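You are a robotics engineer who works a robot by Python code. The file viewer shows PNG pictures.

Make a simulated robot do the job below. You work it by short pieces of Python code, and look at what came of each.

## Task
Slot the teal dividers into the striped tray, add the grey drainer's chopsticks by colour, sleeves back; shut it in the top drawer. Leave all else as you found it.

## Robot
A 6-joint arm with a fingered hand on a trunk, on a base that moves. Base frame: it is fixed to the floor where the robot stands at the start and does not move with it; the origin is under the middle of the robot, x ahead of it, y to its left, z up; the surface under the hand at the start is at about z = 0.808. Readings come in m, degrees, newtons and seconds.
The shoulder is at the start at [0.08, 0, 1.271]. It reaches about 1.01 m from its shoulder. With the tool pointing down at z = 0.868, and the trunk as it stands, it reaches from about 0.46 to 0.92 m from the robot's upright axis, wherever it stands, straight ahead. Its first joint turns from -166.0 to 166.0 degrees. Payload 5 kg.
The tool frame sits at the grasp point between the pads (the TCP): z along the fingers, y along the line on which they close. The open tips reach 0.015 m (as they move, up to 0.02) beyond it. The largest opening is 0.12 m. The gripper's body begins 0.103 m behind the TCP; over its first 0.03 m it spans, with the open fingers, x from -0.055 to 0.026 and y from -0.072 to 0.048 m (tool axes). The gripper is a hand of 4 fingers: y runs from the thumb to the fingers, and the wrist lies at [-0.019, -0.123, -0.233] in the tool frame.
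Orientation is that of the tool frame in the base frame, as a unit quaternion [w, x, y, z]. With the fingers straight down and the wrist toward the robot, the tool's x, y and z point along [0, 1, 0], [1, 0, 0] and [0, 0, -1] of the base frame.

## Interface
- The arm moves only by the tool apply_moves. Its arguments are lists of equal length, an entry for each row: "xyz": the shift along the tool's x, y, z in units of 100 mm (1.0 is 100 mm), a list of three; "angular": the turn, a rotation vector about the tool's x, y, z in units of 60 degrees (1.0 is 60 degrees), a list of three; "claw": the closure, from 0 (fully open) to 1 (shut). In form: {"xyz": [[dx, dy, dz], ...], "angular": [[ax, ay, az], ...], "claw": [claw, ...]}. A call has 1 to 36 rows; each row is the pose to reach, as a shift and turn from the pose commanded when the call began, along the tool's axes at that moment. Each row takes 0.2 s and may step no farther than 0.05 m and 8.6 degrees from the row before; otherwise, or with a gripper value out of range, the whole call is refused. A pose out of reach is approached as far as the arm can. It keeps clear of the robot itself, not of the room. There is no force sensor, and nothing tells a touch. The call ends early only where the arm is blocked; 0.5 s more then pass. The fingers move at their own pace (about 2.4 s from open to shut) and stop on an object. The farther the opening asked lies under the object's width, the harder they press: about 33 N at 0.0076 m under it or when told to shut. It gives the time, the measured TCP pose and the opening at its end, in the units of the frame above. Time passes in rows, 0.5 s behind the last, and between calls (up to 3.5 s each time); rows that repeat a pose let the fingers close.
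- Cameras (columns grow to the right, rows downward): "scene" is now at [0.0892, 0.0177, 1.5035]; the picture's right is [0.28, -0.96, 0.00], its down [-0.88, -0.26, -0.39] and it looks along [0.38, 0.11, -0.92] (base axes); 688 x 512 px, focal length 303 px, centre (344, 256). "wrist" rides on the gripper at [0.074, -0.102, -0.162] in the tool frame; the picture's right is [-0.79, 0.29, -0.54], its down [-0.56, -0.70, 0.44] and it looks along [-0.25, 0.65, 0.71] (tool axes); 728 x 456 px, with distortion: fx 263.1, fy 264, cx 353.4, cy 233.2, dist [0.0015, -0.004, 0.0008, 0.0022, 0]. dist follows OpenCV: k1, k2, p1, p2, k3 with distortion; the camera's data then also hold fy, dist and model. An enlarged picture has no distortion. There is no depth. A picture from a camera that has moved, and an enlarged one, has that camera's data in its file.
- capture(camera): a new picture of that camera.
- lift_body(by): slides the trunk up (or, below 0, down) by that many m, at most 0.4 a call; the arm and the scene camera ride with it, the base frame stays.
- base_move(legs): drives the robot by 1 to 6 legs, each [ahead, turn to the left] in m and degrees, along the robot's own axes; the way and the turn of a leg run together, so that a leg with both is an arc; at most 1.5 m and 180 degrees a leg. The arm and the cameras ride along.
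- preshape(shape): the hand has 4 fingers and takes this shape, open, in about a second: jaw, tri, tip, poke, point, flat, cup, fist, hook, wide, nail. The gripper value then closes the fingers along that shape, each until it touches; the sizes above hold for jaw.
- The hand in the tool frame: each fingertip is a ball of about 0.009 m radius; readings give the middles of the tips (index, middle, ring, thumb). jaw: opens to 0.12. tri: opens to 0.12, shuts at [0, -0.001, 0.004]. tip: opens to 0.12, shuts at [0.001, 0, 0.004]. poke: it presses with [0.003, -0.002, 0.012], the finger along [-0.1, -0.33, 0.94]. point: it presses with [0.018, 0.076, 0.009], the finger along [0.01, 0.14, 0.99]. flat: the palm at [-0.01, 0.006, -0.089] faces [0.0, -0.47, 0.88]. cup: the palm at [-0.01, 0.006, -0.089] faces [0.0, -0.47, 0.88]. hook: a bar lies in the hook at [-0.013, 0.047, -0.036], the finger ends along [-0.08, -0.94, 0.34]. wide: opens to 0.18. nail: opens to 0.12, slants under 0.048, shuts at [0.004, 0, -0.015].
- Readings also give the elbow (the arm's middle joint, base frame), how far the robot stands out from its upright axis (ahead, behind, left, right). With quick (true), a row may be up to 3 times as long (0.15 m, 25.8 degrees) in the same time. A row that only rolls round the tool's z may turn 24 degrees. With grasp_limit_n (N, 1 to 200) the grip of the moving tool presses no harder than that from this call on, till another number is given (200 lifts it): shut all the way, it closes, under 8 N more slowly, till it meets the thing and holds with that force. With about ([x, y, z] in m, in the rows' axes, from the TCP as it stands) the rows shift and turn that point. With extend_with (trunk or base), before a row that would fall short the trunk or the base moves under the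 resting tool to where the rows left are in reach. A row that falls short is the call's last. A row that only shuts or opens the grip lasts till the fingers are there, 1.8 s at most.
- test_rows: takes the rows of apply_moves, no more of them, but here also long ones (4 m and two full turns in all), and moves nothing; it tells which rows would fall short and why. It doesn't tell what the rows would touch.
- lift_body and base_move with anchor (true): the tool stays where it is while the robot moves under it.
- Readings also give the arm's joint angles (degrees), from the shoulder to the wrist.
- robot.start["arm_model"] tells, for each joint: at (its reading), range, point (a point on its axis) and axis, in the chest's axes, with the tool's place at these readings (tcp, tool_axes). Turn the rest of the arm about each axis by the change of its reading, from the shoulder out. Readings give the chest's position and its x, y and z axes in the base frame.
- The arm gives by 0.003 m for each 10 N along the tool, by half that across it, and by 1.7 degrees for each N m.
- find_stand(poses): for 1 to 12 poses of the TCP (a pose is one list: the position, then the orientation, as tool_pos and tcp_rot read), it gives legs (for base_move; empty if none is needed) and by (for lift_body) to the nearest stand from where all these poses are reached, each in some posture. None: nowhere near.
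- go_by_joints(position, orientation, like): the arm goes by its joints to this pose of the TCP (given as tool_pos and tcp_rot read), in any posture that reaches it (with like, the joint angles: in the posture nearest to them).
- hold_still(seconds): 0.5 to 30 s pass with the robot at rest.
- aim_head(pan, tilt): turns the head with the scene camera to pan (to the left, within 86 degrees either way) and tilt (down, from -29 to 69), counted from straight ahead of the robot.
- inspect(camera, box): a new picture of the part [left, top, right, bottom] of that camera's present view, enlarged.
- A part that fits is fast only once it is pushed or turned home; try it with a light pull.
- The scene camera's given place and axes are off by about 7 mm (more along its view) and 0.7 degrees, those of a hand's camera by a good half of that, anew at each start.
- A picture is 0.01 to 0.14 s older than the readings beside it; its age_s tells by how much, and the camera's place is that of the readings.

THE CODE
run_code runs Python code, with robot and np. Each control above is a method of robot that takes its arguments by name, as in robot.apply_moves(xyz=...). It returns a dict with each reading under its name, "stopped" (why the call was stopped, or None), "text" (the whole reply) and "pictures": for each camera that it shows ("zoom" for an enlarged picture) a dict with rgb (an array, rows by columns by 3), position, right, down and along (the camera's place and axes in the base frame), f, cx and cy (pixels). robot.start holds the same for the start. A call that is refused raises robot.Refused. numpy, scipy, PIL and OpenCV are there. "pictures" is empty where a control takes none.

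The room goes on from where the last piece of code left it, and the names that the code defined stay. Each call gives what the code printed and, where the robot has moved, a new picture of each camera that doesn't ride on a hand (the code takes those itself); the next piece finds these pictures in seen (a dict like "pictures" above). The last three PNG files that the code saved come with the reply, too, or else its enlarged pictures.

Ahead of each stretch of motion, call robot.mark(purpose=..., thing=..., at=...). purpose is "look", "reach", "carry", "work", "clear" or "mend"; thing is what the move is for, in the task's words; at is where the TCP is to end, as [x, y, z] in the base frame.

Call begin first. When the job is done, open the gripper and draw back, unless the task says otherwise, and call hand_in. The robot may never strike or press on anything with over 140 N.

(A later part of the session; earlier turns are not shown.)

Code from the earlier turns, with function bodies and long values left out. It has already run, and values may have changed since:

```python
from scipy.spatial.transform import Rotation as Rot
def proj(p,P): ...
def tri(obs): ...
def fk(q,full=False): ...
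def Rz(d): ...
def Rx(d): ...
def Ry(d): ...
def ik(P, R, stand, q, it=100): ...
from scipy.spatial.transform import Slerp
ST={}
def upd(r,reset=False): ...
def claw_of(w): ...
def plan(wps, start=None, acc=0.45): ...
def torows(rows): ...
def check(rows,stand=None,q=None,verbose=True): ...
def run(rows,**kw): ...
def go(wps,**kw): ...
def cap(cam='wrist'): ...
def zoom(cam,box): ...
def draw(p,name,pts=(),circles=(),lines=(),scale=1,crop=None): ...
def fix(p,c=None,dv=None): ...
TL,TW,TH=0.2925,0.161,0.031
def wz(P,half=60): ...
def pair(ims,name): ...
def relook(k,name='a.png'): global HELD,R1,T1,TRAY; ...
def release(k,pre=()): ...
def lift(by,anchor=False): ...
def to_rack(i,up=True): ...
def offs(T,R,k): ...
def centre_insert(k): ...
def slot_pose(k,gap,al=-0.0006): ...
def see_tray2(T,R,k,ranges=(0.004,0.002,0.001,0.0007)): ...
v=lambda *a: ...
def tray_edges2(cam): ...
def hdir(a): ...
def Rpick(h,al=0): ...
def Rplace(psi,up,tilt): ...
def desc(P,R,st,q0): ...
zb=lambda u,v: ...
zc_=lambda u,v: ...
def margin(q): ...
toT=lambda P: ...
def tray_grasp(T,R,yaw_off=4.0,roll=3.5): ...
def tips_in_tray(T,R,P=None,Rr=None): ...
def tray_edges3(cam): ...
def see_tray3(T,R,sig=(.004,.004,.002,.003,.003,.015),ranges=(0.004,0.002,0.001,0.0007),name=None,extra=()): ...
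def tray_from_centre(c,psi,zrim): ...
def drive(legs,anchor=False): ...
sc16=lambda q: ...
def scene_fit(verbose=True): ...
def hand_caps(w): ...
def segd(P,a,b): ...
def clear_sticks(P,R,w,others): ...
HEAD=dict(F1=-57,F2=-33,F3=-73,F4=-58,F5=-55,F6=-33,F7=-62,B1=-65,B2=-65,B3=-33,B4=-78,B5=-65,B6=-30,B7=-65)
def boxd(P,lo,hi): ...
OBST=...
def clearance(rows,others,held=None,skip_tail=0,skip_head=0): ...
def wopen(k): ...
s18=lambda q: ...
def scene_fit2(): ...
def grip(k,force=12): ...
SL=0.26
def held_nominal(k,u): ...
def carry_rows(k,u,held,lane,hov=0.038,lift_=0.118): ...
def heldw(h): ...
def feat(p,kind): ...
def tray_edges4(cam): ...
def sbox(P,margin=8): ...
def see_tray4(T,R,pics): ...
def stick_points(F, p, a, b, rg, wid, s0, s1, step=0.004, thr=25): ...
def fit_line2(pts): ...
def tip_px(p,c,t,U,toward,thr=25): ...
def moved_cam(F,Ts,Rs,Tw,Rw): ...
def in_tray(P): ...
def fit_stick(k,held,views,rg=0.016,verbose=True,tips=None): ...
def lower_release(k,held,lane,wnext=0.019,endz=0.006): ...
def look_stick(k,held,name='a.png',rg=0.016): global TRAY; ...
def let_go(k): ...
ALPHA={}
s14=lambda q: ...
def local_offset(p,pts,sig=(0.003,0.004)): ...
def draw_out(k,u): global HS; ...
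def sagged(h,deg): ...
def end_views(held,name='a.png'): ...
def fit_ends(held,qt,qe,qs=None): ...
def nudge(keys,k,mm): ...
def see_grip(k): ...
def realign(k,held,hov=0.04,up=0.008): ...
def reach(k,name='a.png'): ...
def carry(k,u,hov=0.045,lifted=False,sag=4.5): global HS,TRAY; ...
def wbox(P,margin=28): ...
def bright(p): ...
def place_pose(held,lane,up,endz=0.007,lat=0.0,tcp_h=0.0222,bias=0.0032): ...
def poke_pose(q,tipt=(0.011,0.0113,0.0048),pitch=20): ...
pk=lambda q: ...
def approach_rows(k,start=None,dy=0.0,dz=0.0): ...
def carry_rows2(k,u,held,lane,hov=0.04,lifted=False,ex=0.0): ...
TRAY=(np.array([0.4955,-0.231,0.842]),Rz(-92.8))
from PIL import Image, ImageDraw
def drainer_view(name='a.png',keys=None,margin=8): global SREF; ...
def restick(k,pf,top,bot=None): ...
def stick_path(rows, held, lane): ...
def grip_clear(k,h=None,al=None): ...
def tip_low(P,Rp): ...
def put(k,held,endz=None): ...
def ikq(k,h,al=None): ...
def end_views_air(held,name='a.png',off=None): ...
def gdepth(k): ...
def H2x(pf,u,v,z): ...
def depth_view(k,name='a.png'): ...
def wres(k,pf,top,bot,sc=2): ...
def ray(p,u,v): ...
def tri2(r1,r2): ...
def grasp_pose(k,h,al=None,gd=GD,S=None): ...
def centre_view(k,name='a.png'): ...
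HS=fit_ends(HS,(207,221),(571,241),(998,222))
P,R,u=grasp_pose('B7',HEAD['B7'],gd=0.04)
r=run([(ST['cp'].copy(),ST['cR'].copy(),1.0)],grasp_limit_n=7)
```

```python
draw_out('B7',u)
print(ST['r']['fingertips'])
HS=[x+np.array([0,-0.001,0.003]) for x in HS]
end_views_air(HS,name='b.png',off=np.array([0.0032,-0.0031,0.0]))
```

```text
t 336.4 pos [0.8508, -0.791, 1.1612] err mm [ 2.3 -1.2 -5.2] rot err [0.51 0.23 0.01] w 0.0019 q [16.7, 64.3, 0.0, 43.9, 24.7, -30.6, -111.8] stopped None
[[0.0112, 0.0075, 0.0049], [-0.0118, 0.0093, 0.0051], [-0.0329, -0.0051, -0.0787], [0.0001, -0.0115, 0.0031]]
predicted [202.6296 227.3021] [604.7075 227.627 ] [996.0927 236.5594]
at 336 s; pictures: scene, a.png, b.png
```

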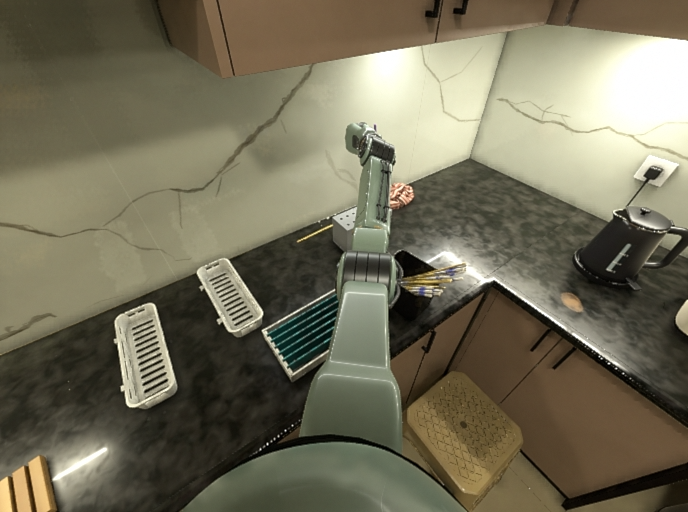

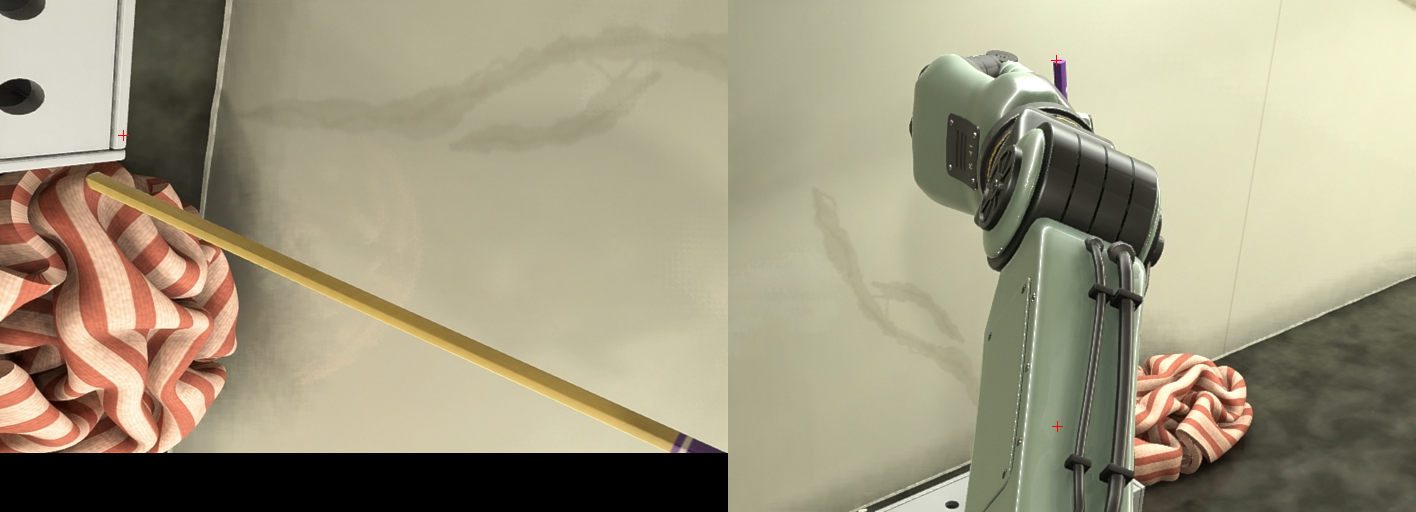

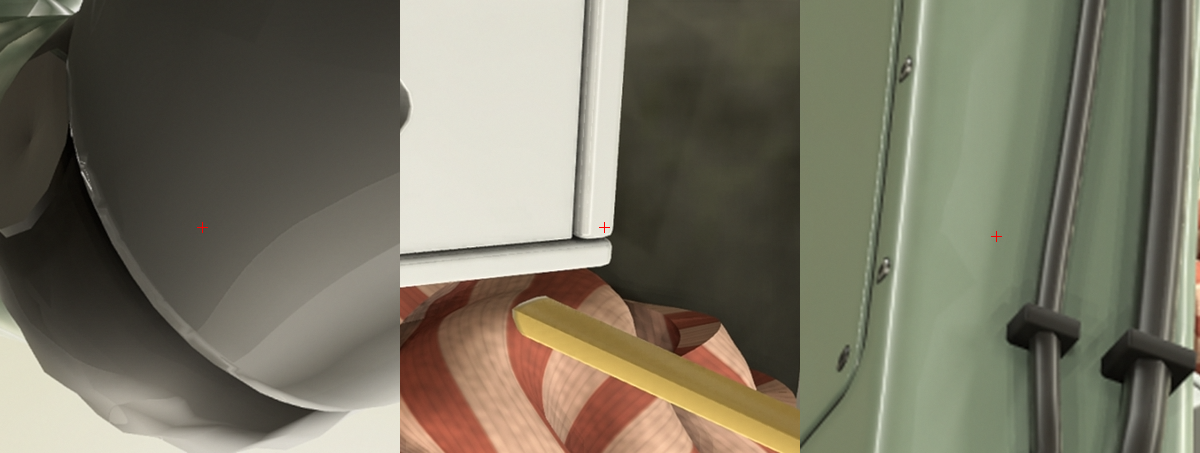

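```python
HS=fit_ends(HS,(202.6,227.3),(528,315))
print(np.round(HS,4))
H2=carry('B7',u,hov=0.055,lifted=True,sag=2)
```

```text
dy -2.6 dz 3.2 yaw -2.2 pitch 1.4 slide -0.3 len 0.1 sd [1.3 2.4] [-1.8  1.6 -1.5  0.4 -0.1  0.1  0.2 -0.5  0.2 -0.2] | grip end [552.2 371.5 360.1] free end [571.1 345.8 101.9]
[[-0.0391 -0.0011  0.0001]
 [ 0.2166 -0.0111  0.047 ]]
rows 16 ikerr 0.0000 maxstep [ 1.  5. 12.  6. 11. 10.] q4min 43 q6 -110..-30 {'stick-drainer': 25}
t 340.1 pos [0.5538, -0.4637, 0.915] err mm [ 1.8  1.6 -4.2] rot err [ 0.23 -0.22  0.45] w 0.0019 q [25.1, 23.0, 0.0, 110.5, 31.1, -106.7, -32.5] stopped None
[[0.0112, 0.0075, 0.0049], [-0.0114, 0.01, 0.0048], [-0.0329, -0.0051, -0.0787], [-0.0014, -0.0119, 0.0033]]
tray [ 0.4967 -0.2325  0.8425] [ -0.22  -0.36 -91.69] n 674 inl 0.97 med 0.169 d [ 0.7 -0.3  1.1 -0.2 -0.4 -0.4]
tray [ 0.4967 -0.2326  0.8414] [ -0.46  -0.15 -91.37] n 631 inl 0.91 med 0.174 d [ 0.2  0.5 -0.9 -0.5 -0.1 -0.1]
stick: dy -1.1 dz 2.9 yaw -2.6 pitch -1.5 slide -0.6 sd end mm [0.9 1.7] cost 5.2 n [47, 47] | grip end [269.8  62.7  73.7] free end [12.4 49.5 39.6]
at 340 s; pictures: scene, a.png
```

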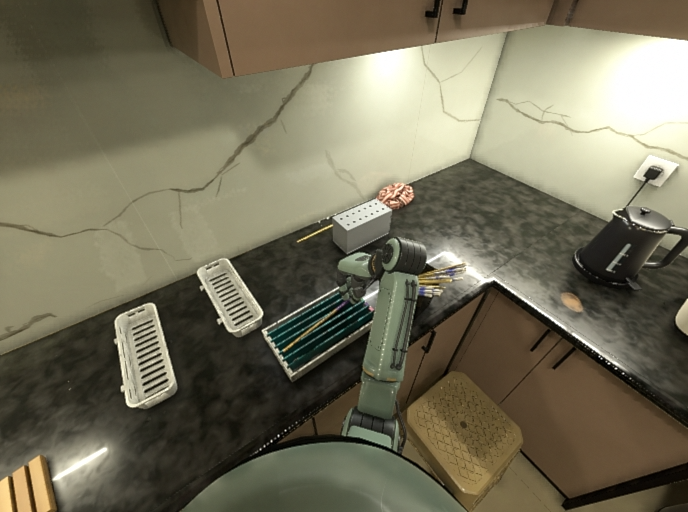

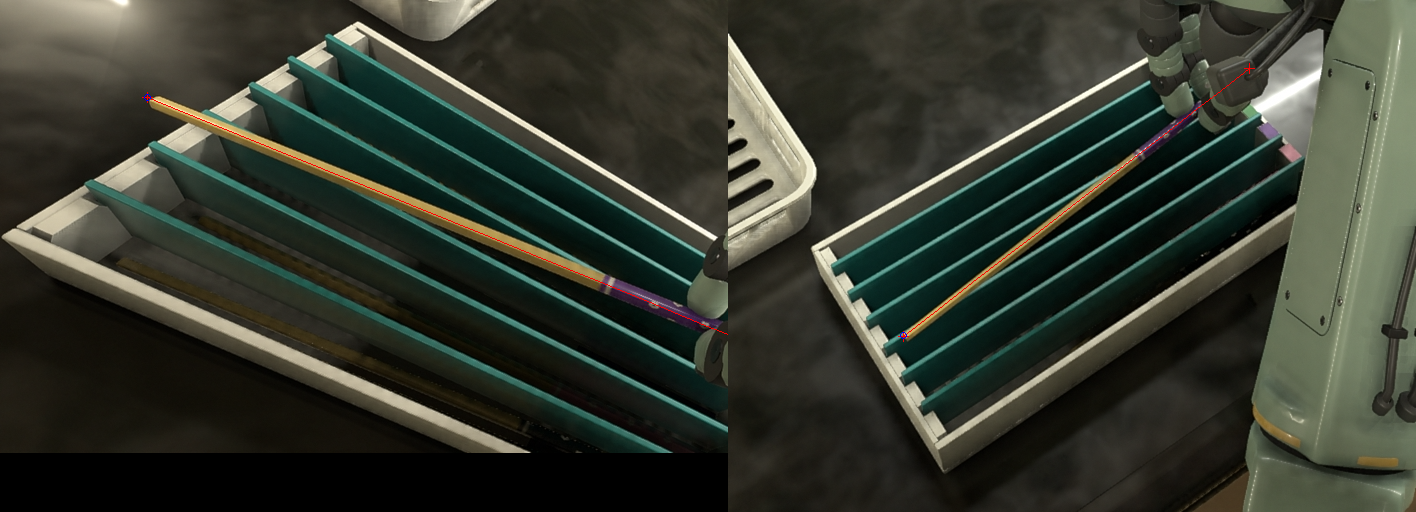

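```python
put('B7',H2)
SREF=cap('scene');SREF['cam']='s'
Z=zoom('scene',[285,190,369,252]);Z['cam']='s';ZA=fix(Z)
Image.fromarray(Z['rgb']).resize((1376,1024),Image.LANCZOS).save('a.png')
```

```text
via used: clearance 1.5 -> 6.5 mm
t 341.5 pos [0.5507, -0.4647, 0.8627] err mm [ 1.1  1.  -3.9] rot err [ 0.4  -0.09  0.37] w 0.0009 q [24.4, 17.2, 0.0, 109.6, 27.2, -98.4, -35.1] stopped None
t 343.1 pos [0.5505, -0.4646, 0.8626] err mm [ 0.9  1.1 -4. ] rot err [ 0.4  -0.09  0.37] w 0.0142 q [24.4, 17.2, 0.0, 109.6, 27.2, -98.4, -35.1] stopped None
at 343 s; pictures: scene, c.png, a.png
```

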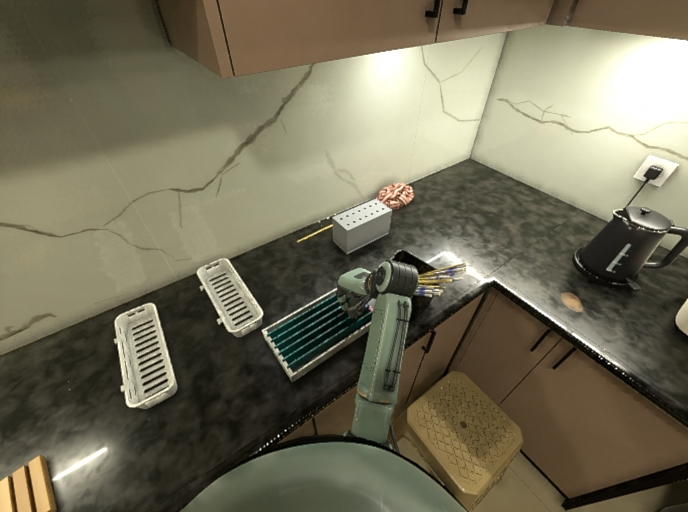

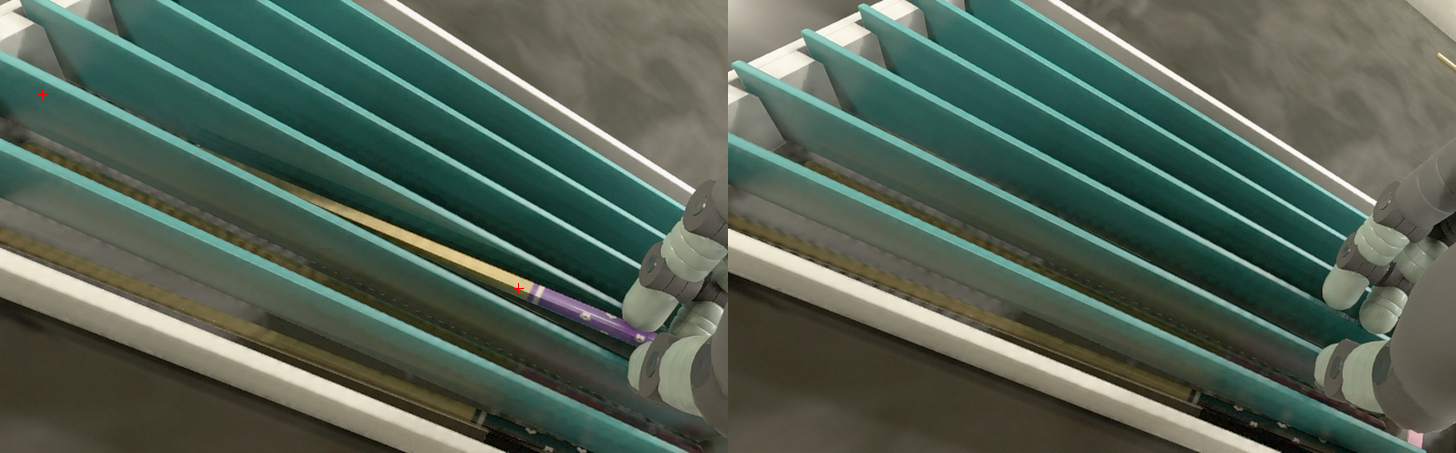

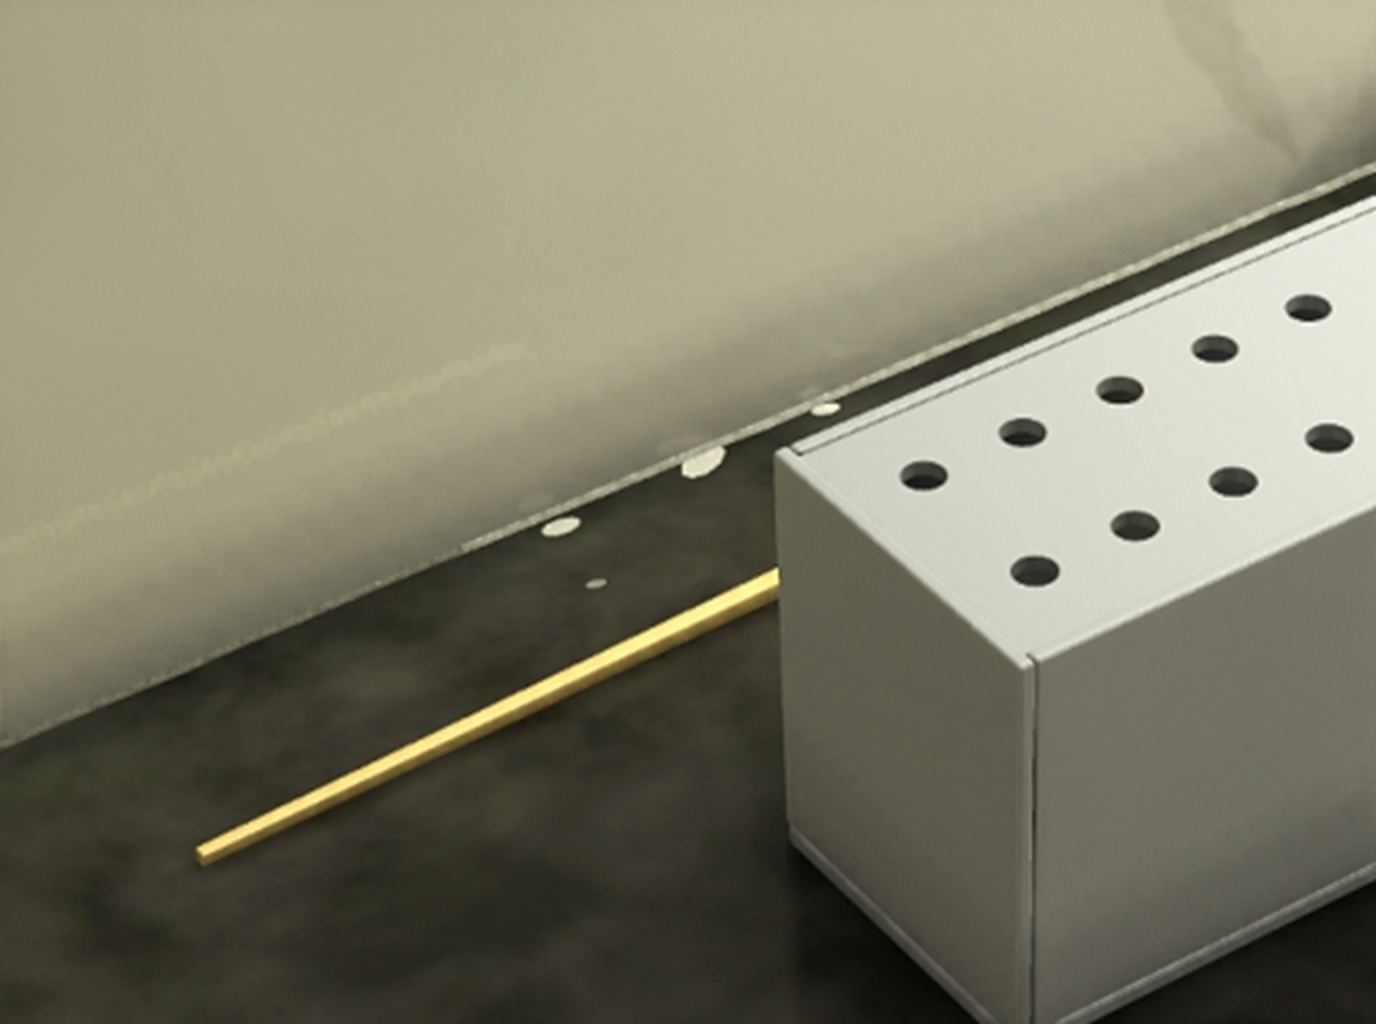

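```python
tip=H2x(ZA,201,856,0.808+0.0022);mid=H2x(ZA,779,585,0.808+0.003);dF=(mid-tip)/np.linalg.norm(mid-tip);print(tip,mid,dF)
print(ST['r']['stands out'],ST['r']['elbow'])
p_,r_,pts,axs=fk(ST['q'],True);print(np.round(pts,3));print([np.linalg.norm(pts[i+1]-pts[i]).round(3) for i in range(len(pts)-1)])
RX=np.array([[0,1,0],[1,0,0],[0,0,-1.]]).T
def Rlean(th,ph,psi=0): return Rz(psi)@Ry(-ph)@Rx(-th)@RX
print(Rlean(30,0)[:,2],Rlean(0,10)[:,2])
st=ST['stand']
for cz in (1.30,1.2,1.1,1.0):
    for s in (0.015,0.15):
        line=[]
        for ph in (0,10,20):
            ok=None
            for th in range(0,75,5):
                R=Rlean(th,ph);P=tip+dF*s+[0,0,0.002]
                q,e=ik(P,R,(st[0],st[1],st[2],cz),np.array([10,50,0,40,20,-40,-30.]))
                if e<1e-3 and q[3]>22: ok=(th,q.round(0));break
            line.append((ph,ok))
        print(cz,s,line)
```

```text
[ 0.942  -0.5209  0.8102] [ 0.9398 -0.6833  0.811 ] [-0.0136 -0.9999  0.0049]
[0.668, 0.296, 0.338, 0.338] [0.2439, -0.2428, 0.9228]
[[ 0.08  -0.     0.105]
 [ 0.08  -0.     0.   ]
 [ 0.223 -0.065 -0.377]
 [ 0.324 -0.111 -0.343]
 [ 0.492 -0.187 -0.205]
 [ 0.531 -0.17  -0.26 ]]
[np.float64(0.105), np.float64(0.409), np.float64(0.115), np.float64(0.231), np.float64(0.07)]
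[ 0.    -0.5   -0.866] [ 0.1736  0.     -0.9848]
1.3 0.015 [(0, None), (10, None), (20, None)]
1.3 0.15 [(0, None), (10, None), (20, None)]
1.2 0.015 [(0, None), (10, (25, array([  0.,  64.,   0.,  24.,   4., -36., -37.]))), (20, (15, array([  4.,  60.,   0.,  30.,  28., -35., -49.])))]
1.2 0.15 [(0, None), (10, None), (20, None)]
1.1 0.015 [(0, (35, array([ -4.,  70.,   0.,  29., -13., -52., -33.]))), (10, (15, array([  3.,  71.,   0.,  28.,  14., -52., -39.]))), (20, (5, array([  7.,  67.,   0.,  31.,  33., -50., -46.])))]
1.1 0.15 [(0, None), (10, None), (20, None)]
1.0 0.015 [(0, (30, array([ -3.,  80.,   0.,  26.,  -7., -60., -35.]))), (10, (15, array([  3.,  77.,   0.,  32.,  13., -62., -36.]))), (20, (0, array([  8.,  77.,   0.,  28.,  36., -58., -42.])))]
1.0 0.15 [(0, None), (10, (60, array([  1.,  74.,   0.,  22., -36., -28., -25.]))), (20, (40, array([  6.,  74.,   0.,  27.,   2., -32., -42.])))]
at 343 s; pictures: none, as the robot has not moved
```

```python
def arm_pts(q,stand):
    pts=fk(q,True)[2]@Rz(stand[2]).T+[stand[0],stand[1],stand[3]]
    return np.r_[np.linspace(pts[1],pts[2],25),np.linspace(pts[2],pts[4],25),np.linspace(pts[4],pts[5],4)]
def arm_clear(q,stand):
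    A_=arm_pts(q,stand);out={o:(boxd(A_,lo,hi)).min() for o,(lo,hi) in OBST.items()}
    out['tray']=boxd((A_-TRAY[0])@TRAY[1],[0,0,-TH],[TL,TW,0.0072]).min()
    k=min(out,key=out.get);return k,round(float(out[k]),3)
OBST['wall']=([0.997,-1.5,0.8],[1.2,-0.3,1.6])
NP=np.array([0.004,0,-0.015])
for cz in (1.16,1.12,1.08,1.04):
    for psi in (0,10):
      for s in (0.015,0.03):
        stand=(st[0],st[1],st[2],cz);ok=None
        for th in range(0,60,2):
            R=Rlean(th,0,psi);P=tip+dF*s;P[2]=0.808+0.010;P=P-R@NP
            q,e=ik(P,R,stand,np.array([0,70,0,30,0,-50,-30.]))
            if e<1e-3 and q[3]>18: ok=(th,q.round(0),arm_clear(q,stand));break
        print(cz,psi,s,ok)
```

```text
1.16 0 0.015 (46, array([ -5.,  67.,   0.,  21., -30., -37., -23.]), ('wall', 0.136))
1.16 0 0.03 None
1.16 10 0.015 (38, array([ -1.,  68.,   0.,  22.,  -3., -39., -48.]), ('wall', 0.149))
1.16 10 0.03 (42, array([ -1.,  68.,   0.,  20.,  -7., -35., -48.]), ('counter', 0.146))
1.12 0 0.015 (36, array([ -3.,  73.,   0.,  19., -14., -44., -31.]), ('wall', 0.136))
1.12 0 0.03 (42, array([ -3.,  72.,   0.,  19., -21., -41., -29.]), ('wall', 0.136))
1.12 10 0.015 (34, array([ -1.,  71.,   0.,  23.,   1., -46., -49.]), ('wall', 0.147))
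1.12 10 0.03 (38, array([ -0.,  71.,   0.,  23.,  -2., -43., -50.]), ('drainer', 0.147))
1.08 0 0.015 (32, array([ -2.,  76.,   0.,  19.,  -9., -49., -34.]), ('wall', 0.136))
1.08 0 0.03 (38, array([ -3.,  74.,   0.,  22., -15., -47., -33.]), ('wall', 0.136))
1.08 10 0.015 (32, array([ -0.,  74.,   0.,  24.,   3., -51., -50.]), ('wall', 0.146))
1.08 10 0.03 (34, array([  0.,  76.,   0.,  19.,   2., -46., -51.]), ('drainer', 0.139))
1.04 0 0.015 (32, array([ -2.,  77.,   0.,  24.,  -8., -54., -35.]), ('wall', 0.136))
1.04 0 0.03 (36, array([ -2.,  77.,   0.,  22., -12., -51., -35.]), ('wall', 0.136))
1.04 10 0.015 (30, array([  0.,  79.,   0.,  21.,   4., -54., -50.]), ('drainer', 0.145))
1.04 10 0.03 (34, array([  0.,  77.,   0.,  24.,   2., -52., -51.]), ('tray', 0.137))
at 343 s; pictures: none, as the robot has not moved
```

```python
RN=Rlean(34,1.5,9);PT=tip+dF*0.02;PT[2]=0.808+0.010;PN=PT-RN@NP
standL=(st[0],st[1],st[2],st[3]-0.2)
q,e=ik(PN,RN,standL,np.array([0,70,0,30,0,-50,-30.]));print(PN,e,q.round(0),arm_clear(q,standL))
c,Rc=ST['cp'].copy(),ST['cR'].copy();sl=Slerp([0,1],Rot.from_matrix([Rc,RN]))
M1=np.array([0.69,-0.46,0.99])
rows=plan([(c+[0.004,0,0.035],sl(0.02).as_matrix(),None,0.6),(M1,sl(0.35).as_matrix(),claw_of(0.04),1)])
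out,e=clearance(rows,[]);assert e<0.002
robot.mark(purpose='mend',thing='fallen purple chopstick',at=list(PN))
r=run(rows)
W_=cap('wrist');Image.fromarray(bright(W_)['rgb']).resize((1456,912)).save('b.png')
r=robot.preshape(shape='nail');upd(r);ST['claw']=0.0
print(r['fingertips'],r['gripper_width'],ST['cp'],r['tool_pos'])
```

```text
[ 0.9438 -0.5524  0.8078] 2.084826998788118e-06 [ -0.  70.   0.  28.   1. -49. -48.] ('tray', 0.148)
rows 7 ikerr 0.0000 maxstep [4. 4. 4. 4. 3. 2.] q4min 103 q6 -105..-98 {'hand-tray': 16}
t 345.0 pos [0.6902, -0.4585, 0.986] err mm [ 0.2  1.5 -4. ] rot err [0.15 0.02 0.06] w 0.0367 q [9.3, 34.7, 0.0, 103.5, 14.5, -99.8, -32.4] stopped None
[[0.001, 0.066, 0.0049], [-0.0127, -0.0042, -0.0519], [-0.0331, -0.0085, -0.0658], [0.0005, -0.0695, 0.0017]] 0.111 [ 0.69 -0.46  0.99] [0.6901, -0.4585, 0.9858]
at 346 s; pictures: scene, b.png
```

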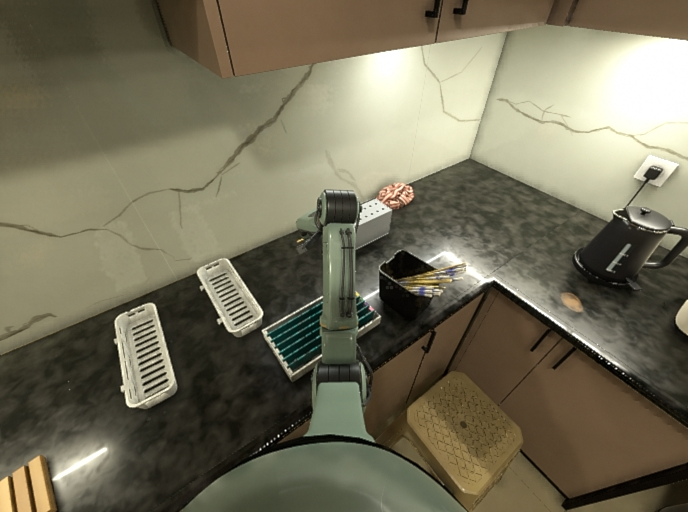

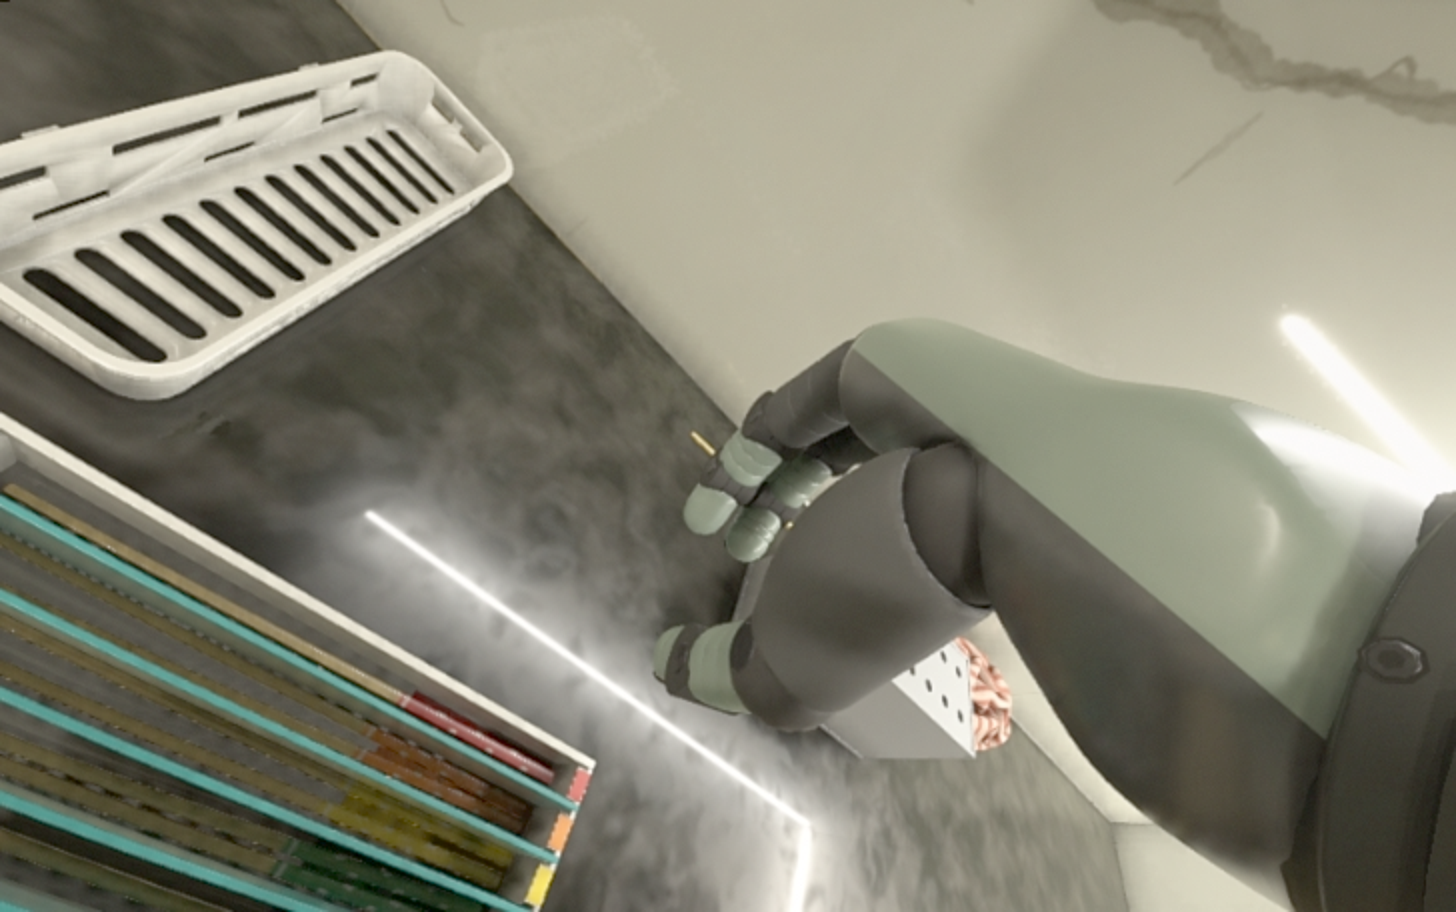

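```python
wN=claw_of(0.015)
A1=PN+[-0.004,0.0,0.245]
rows=plan([(A1,RN,wN,0.75)])
rows=[(p,R_,min(wN,wN*(i+1)/max(1,len(rows)-1))) for i,(p,R_,c) in enumerate(rows)]
out,e=clearance(rows,[]);assert e<0.002
t=robot.test_rows(**torows(rows))['text'];print(t[:200]);assert t.startswith('every row')
r=run(rows);print(r['fingertips'])
W_=cap('wrist');Image.fromarray(bright(W_)['rgb']).resize((1456,912)).save('b.png')
WF1=wbox([tip,tip+dF*0.1,tip+[0.03,0,0],tip-[0.03,0,0]],margin=20)
```

```text
rows 10 ikerr 0.0000 maxstep [ 1.  5. 11.  2.  7.  2.] q4min 34 q6 -99..-55 {'hand-wall': 11}
every row is in reach
fingertips at the last pose, as now bent (base frame): [[1.009, -0.542, 1.048], [0.932, -0.533, 1.101], [0.929, -0.545, 1.122], [0.873, -0.564, 1.046]]
t 350.4 pos [0.9405, -0.5507, 1.0479] err mm [ 0.7  1.7 -4.9] rot err [ 0.57  0.21 -0.02] w 0.0196 q [-0.1, 71.1, 0.0, 33.4, 1.3, -55.2, -48.2] stopped None
[[0.0044, 0.0163, -0.0147], [-0.0124, -0.0041, -0.0561], [-0.0331, -0.0085, -0.0658], [0.0029, -0.021, -0.016]]
at 350 s; pictures: scene, b.png
```

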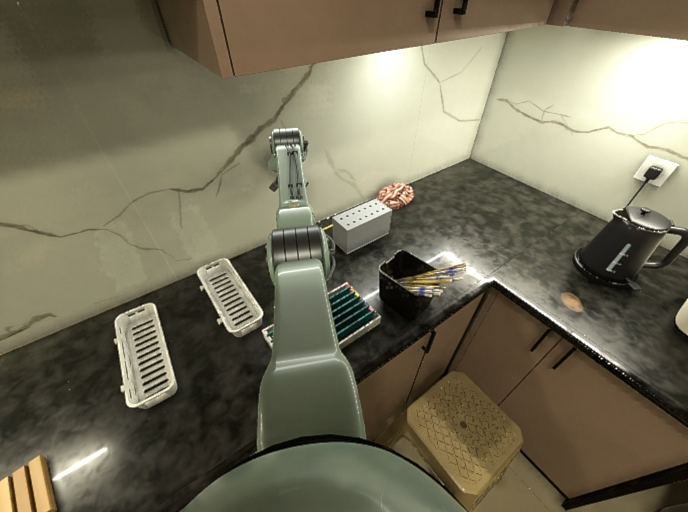

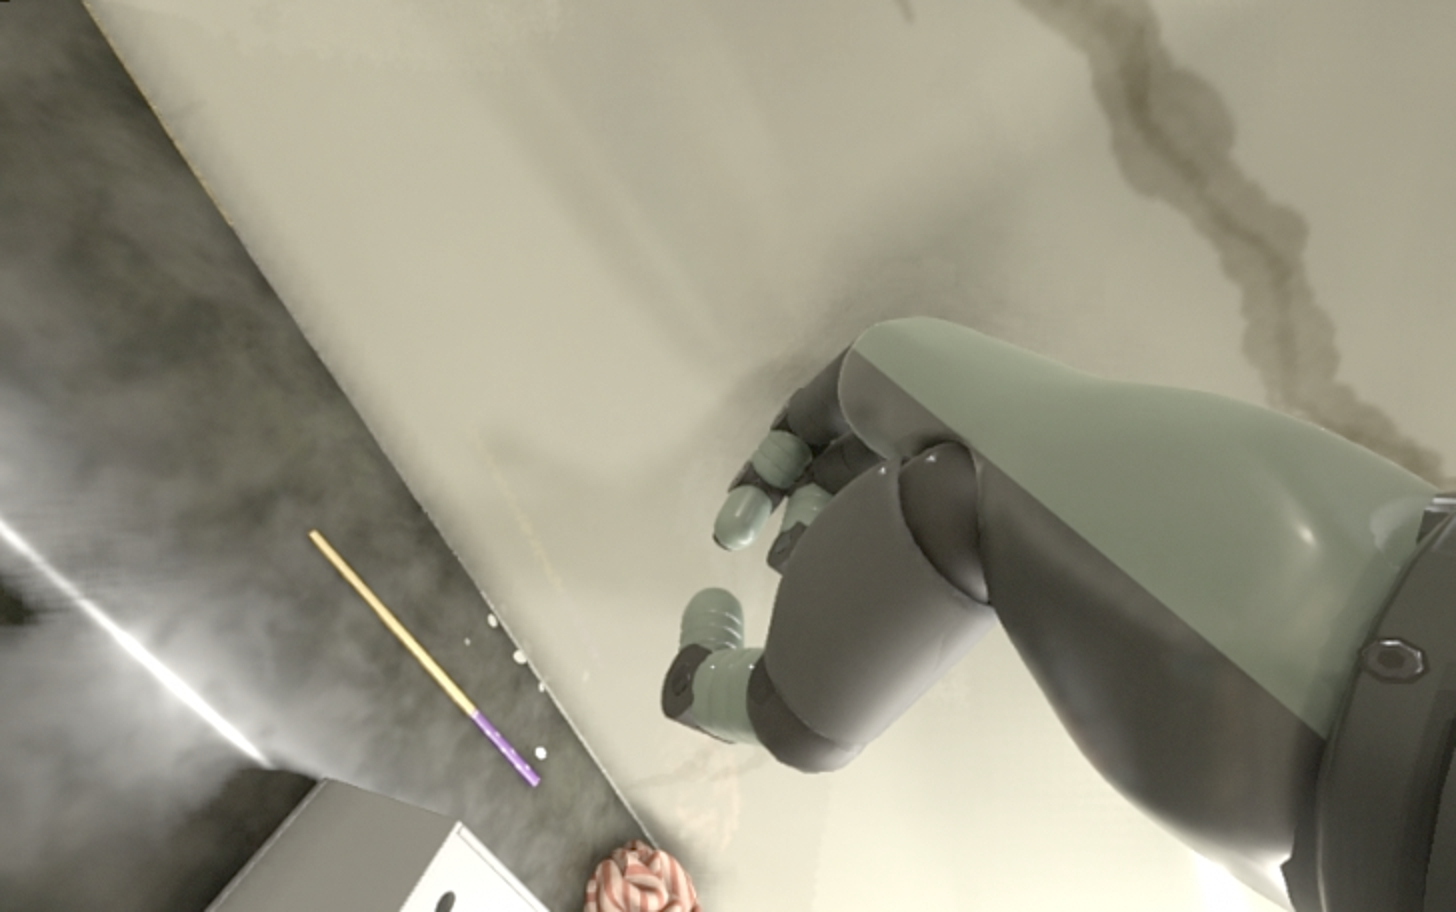

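```python
WF1f=fix(WF1);Image.fromarray(WF1['rgb']).resize((1456,906)).save('c.png')
r=lift(-0.2)
print(ST['stand'],r['elbow'])
WF2=wbox([tip,tip+dF*0.08,tip+[0.03,0,0.05],tip-[0.03,0,-0.05],tip+dF*0.02+[0,0,0.06]],margin=20);WF2f=fix(WF2)
_=draw(WF2f,'a.png',lines=[(tip,tip+dF*SL)],pts=[tip],scale=2)
```

```text
t 353.2 pos [0.9402, -0.551, 0.8487] err mm [ 0.4  1.4 -4.1] rot err [ 0.39  0.18 -0.1 ] w 0.0157 q [-0.1, 70.8, 0.0, 33.9, 1.2, -55.3, -48.2] stopped None
(0.0759, -0.0787, -27.977102475182917, 1.0991) [0.4991, -0.3008, 1.0006]
at 353 s; pictures: scene, c.png, a.png
```

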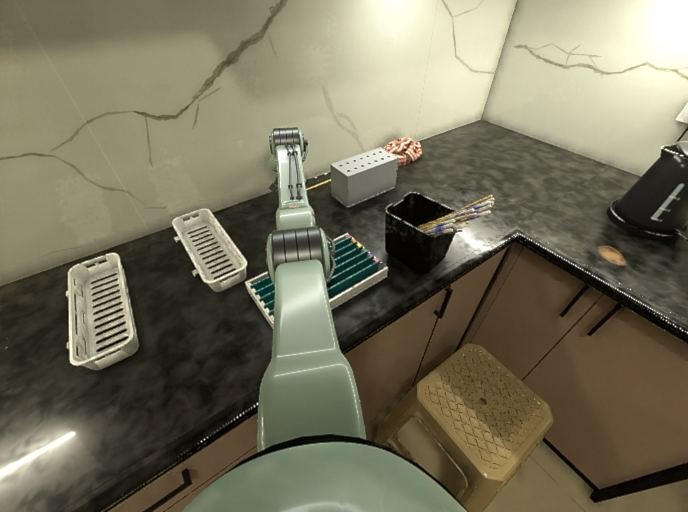

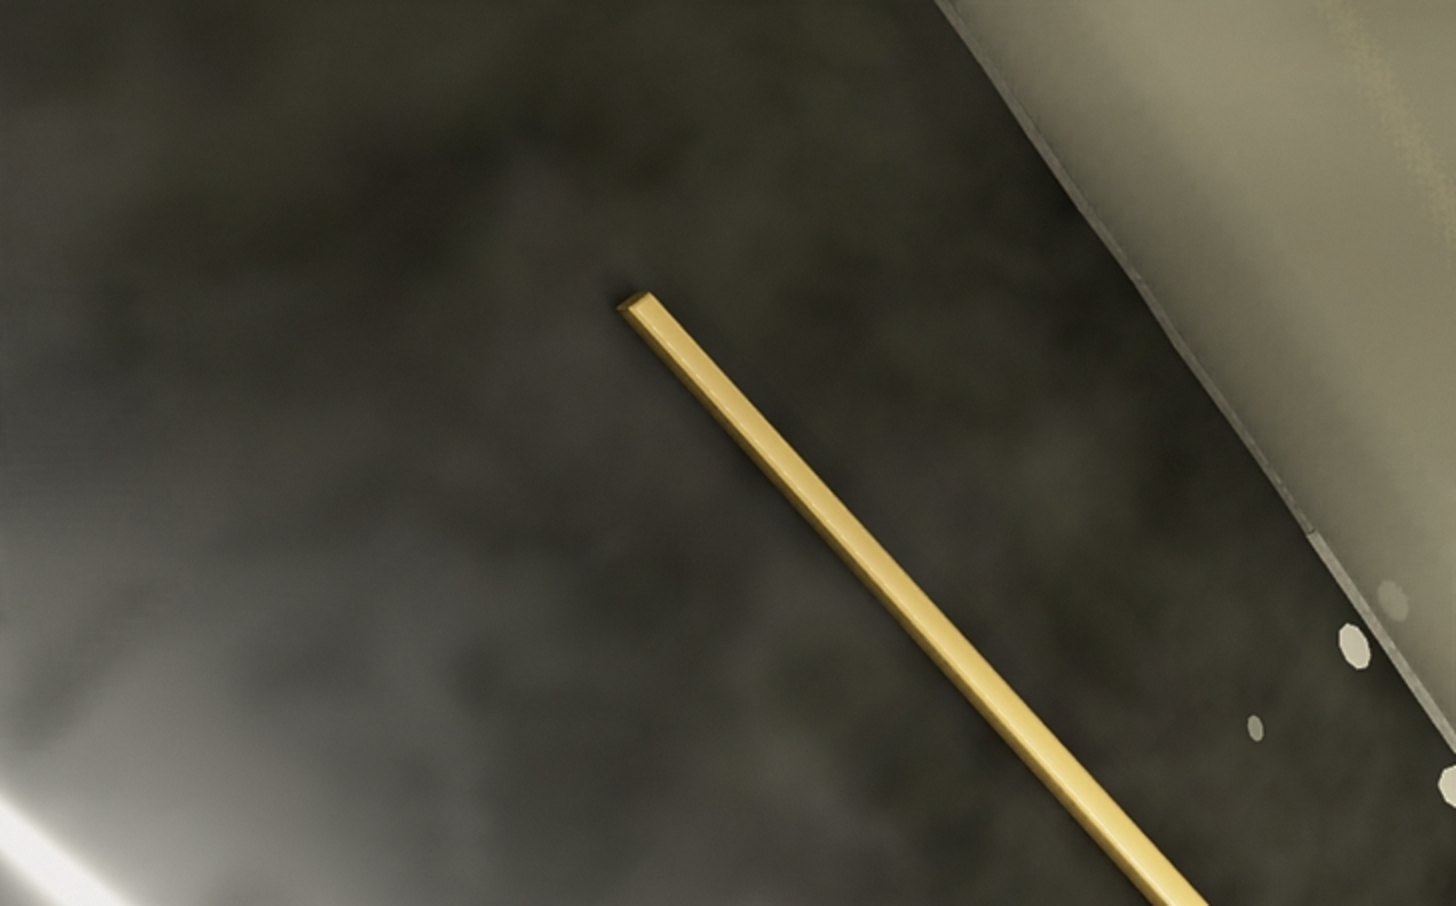

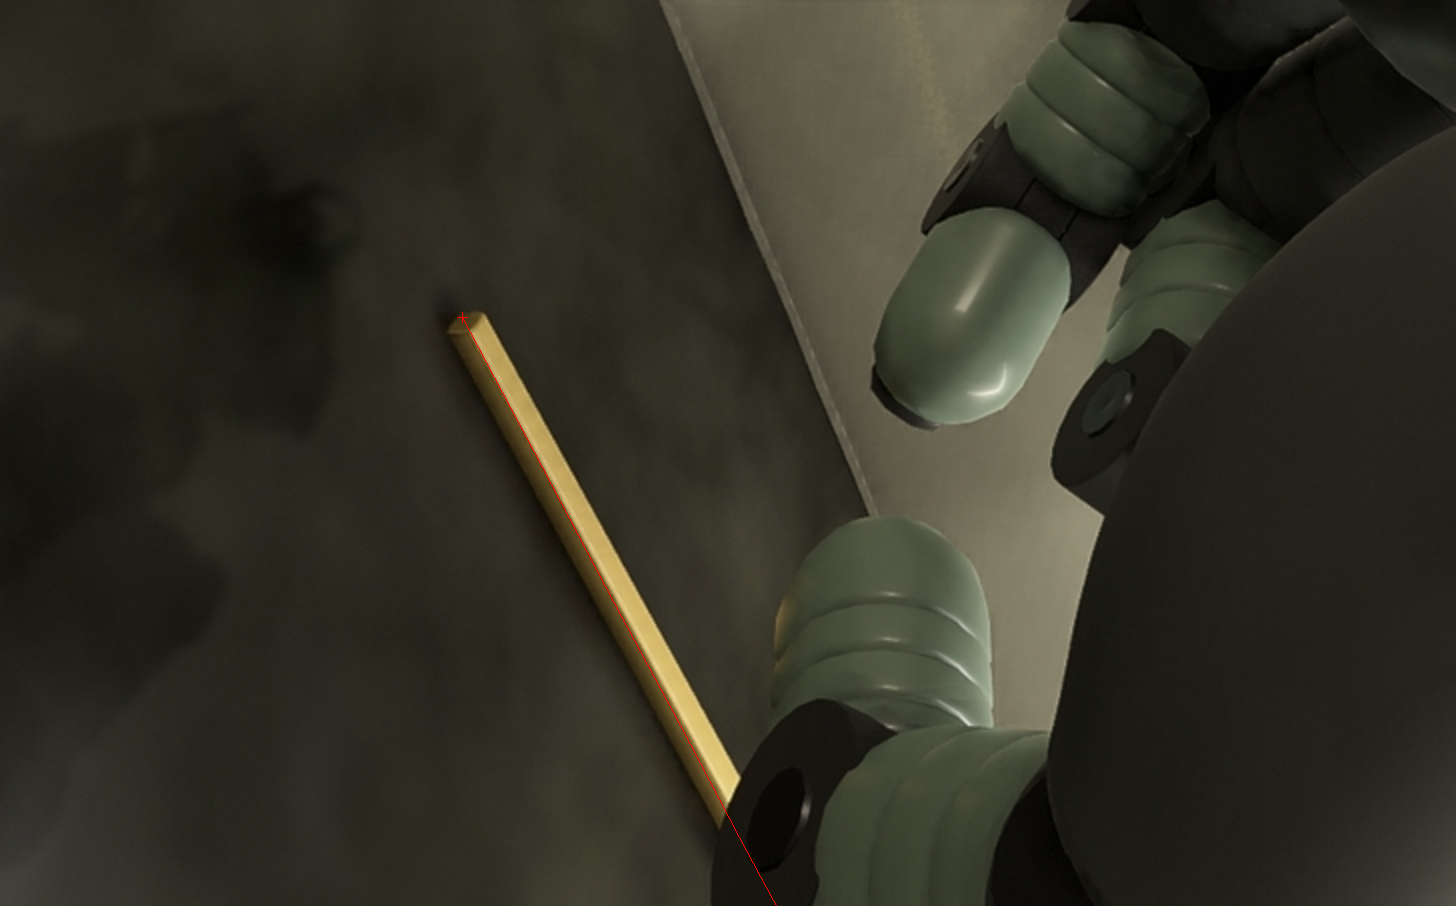

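```python
X,e=tri([(WF1f,(635-0.5)/2,(301-0.5)/2),(WF2f,(465-0.5)/2,(323-0.5)/2)]);print(X,e,X-tip)
b1=H2x(WF1f,1178,905,X[2]+0.0007);b2=H2x(WF2f,731,803,X[2]+0.0005);print(b1,b2,(b1-X)/np.linalg.norm(b1-X),(b2-X)/np.linalg.norm(b2-X))
ft=np.array(ST['r']['fingertips']);print(ft)
Wn=fix(wz(ST['cp']+ST['cR']@[0.004,-0.002,-0.012],50));im=draw(bright(Wn),None,scale=2);d=ImageDraw.Draw(im)
for t in ft[[0,3]]:
    Y=ST['cp']+ST['cR']@t;uv=np.array(proj(Wn,Y)).ravel()*2+0.5;rr=0.009*Wn['f']/((Y-Wn['position'])@Wn['along'])*2
    d.ellipse([uv[0]-rr,uv[1]-rr,uv[0]+rr,uv[1]+rr],outline=(255,0,0));print(Y)
im.save('a.png')
```

```text
[ 0.9424 -0.5228  0.8093] [0.0005978723492417927, 0.0005978723492417729] [ 0.0004 -0.0019 -0.0009]
[ 0.9411 -0.6644  0.81  ] [ 0.9432 -0.6112  0.8098] [-0.0093 -0.9999  0.0049] [ 0.0091 -0.9999  0.0057]
[[ 0.0046  0.017  -0.0152]
 [-0.0122 -0.0039 -0.0545]
 [-0.0333 -0.0095 -0.0655]
 [ 0.0028 -0.0184 -0.0157]]
[ 0.9544 -0.5376  0.8633]
[ 0.9196 -0.5444  0.8638]
at 353 s; pictures: a.png
```

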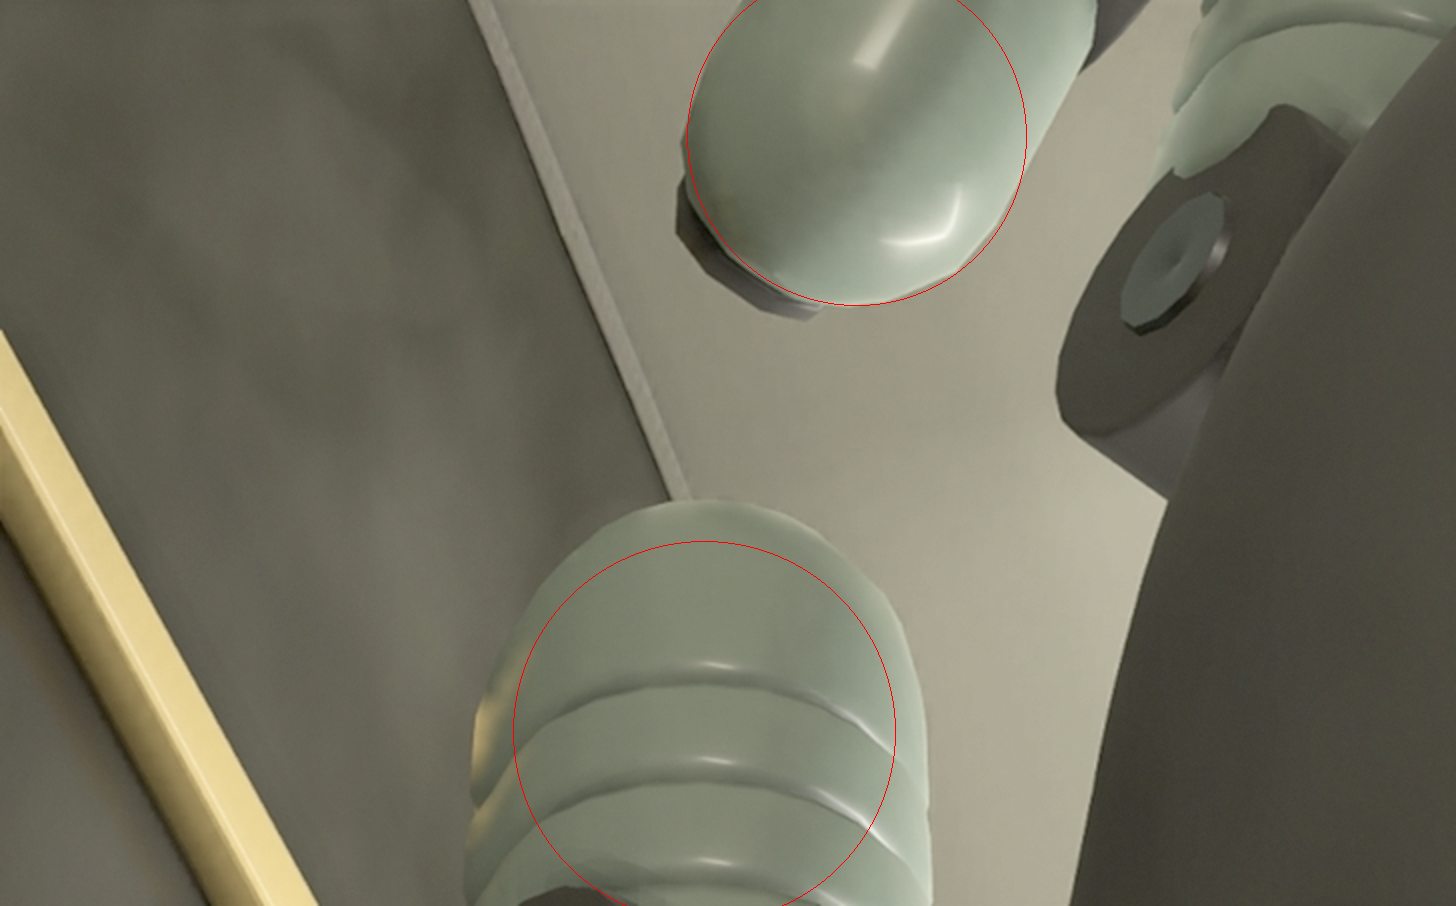

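```python
TIPF=X.copy();dF=np.array([0.0,-1,0.005])
PN=ST['cp']+[0.005,-0.002,-0.0467]
robot.mark(purpose='reach',thing='fallen purple chopstick',at=list(PN))
rows=plan([(PN+[0,0,0.010],None,None,0.3),(PN,None,None,0.08)]);check(rows)
r=run(rows);print(r['fingertips'])
def nail_view(name='a.png',lines=()):
    ft=np.array(ST['r']['fingertips'])
    Wn=fix(wz(ST['cp']+ST['cR']@[0.004,-0.002,-0.010],50));im=draw(bright(Wn),None,lines=lines);d=ImageDraw.Draw(im)
    for t in ft[[0,3]]:
        Y=ST['cp']+ST['cR']@t;uv=np.array(proj(Wn,Y)).ravel();rr=0.009*Wn['f']/((Y-Wn['position'])@Wn['along'])
        d.ellipse([uv[0]-rr,uv[1]-rr,uv[0]+rr,uv[1]+rr],outline=(255,0,0))
    pair([im,Image.fromarray(bright(cap('wrist'))['rgb'])],name)
nail_view(lines=[(TIPF,TIPF+dF*SL)])
```

```text
rows 6 maxerr 0.0000 maxstep [0. 0. 0. 3. 0. 3. 0.] min [ -0.  71.   0.  26.   1. -55. -48.] max [ -0.  71.   0.  34.   1. -47. -48.] end [ -0.  71.   0.  26.   1. -47. -48.]
t 354.9 pos [0.9472, -0.5528, 0.8065] err mm [2.4 1.6 0.4] rot err [ 0.31 -0.09 -0.1 ] w 0.0164 q [-0.1, 72.1, 0.0, 23.8, 1.4, -46.3, -48.4] stopped None
[[0.0046, 0.017, -0.0152], [-0.0122, -0.0039, -0.0545], [-0.0333, -0.0095, -0.0655], [0.0033, -0.0187, -0.0166]]
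at 355 s; pictures: scene, a.png
```

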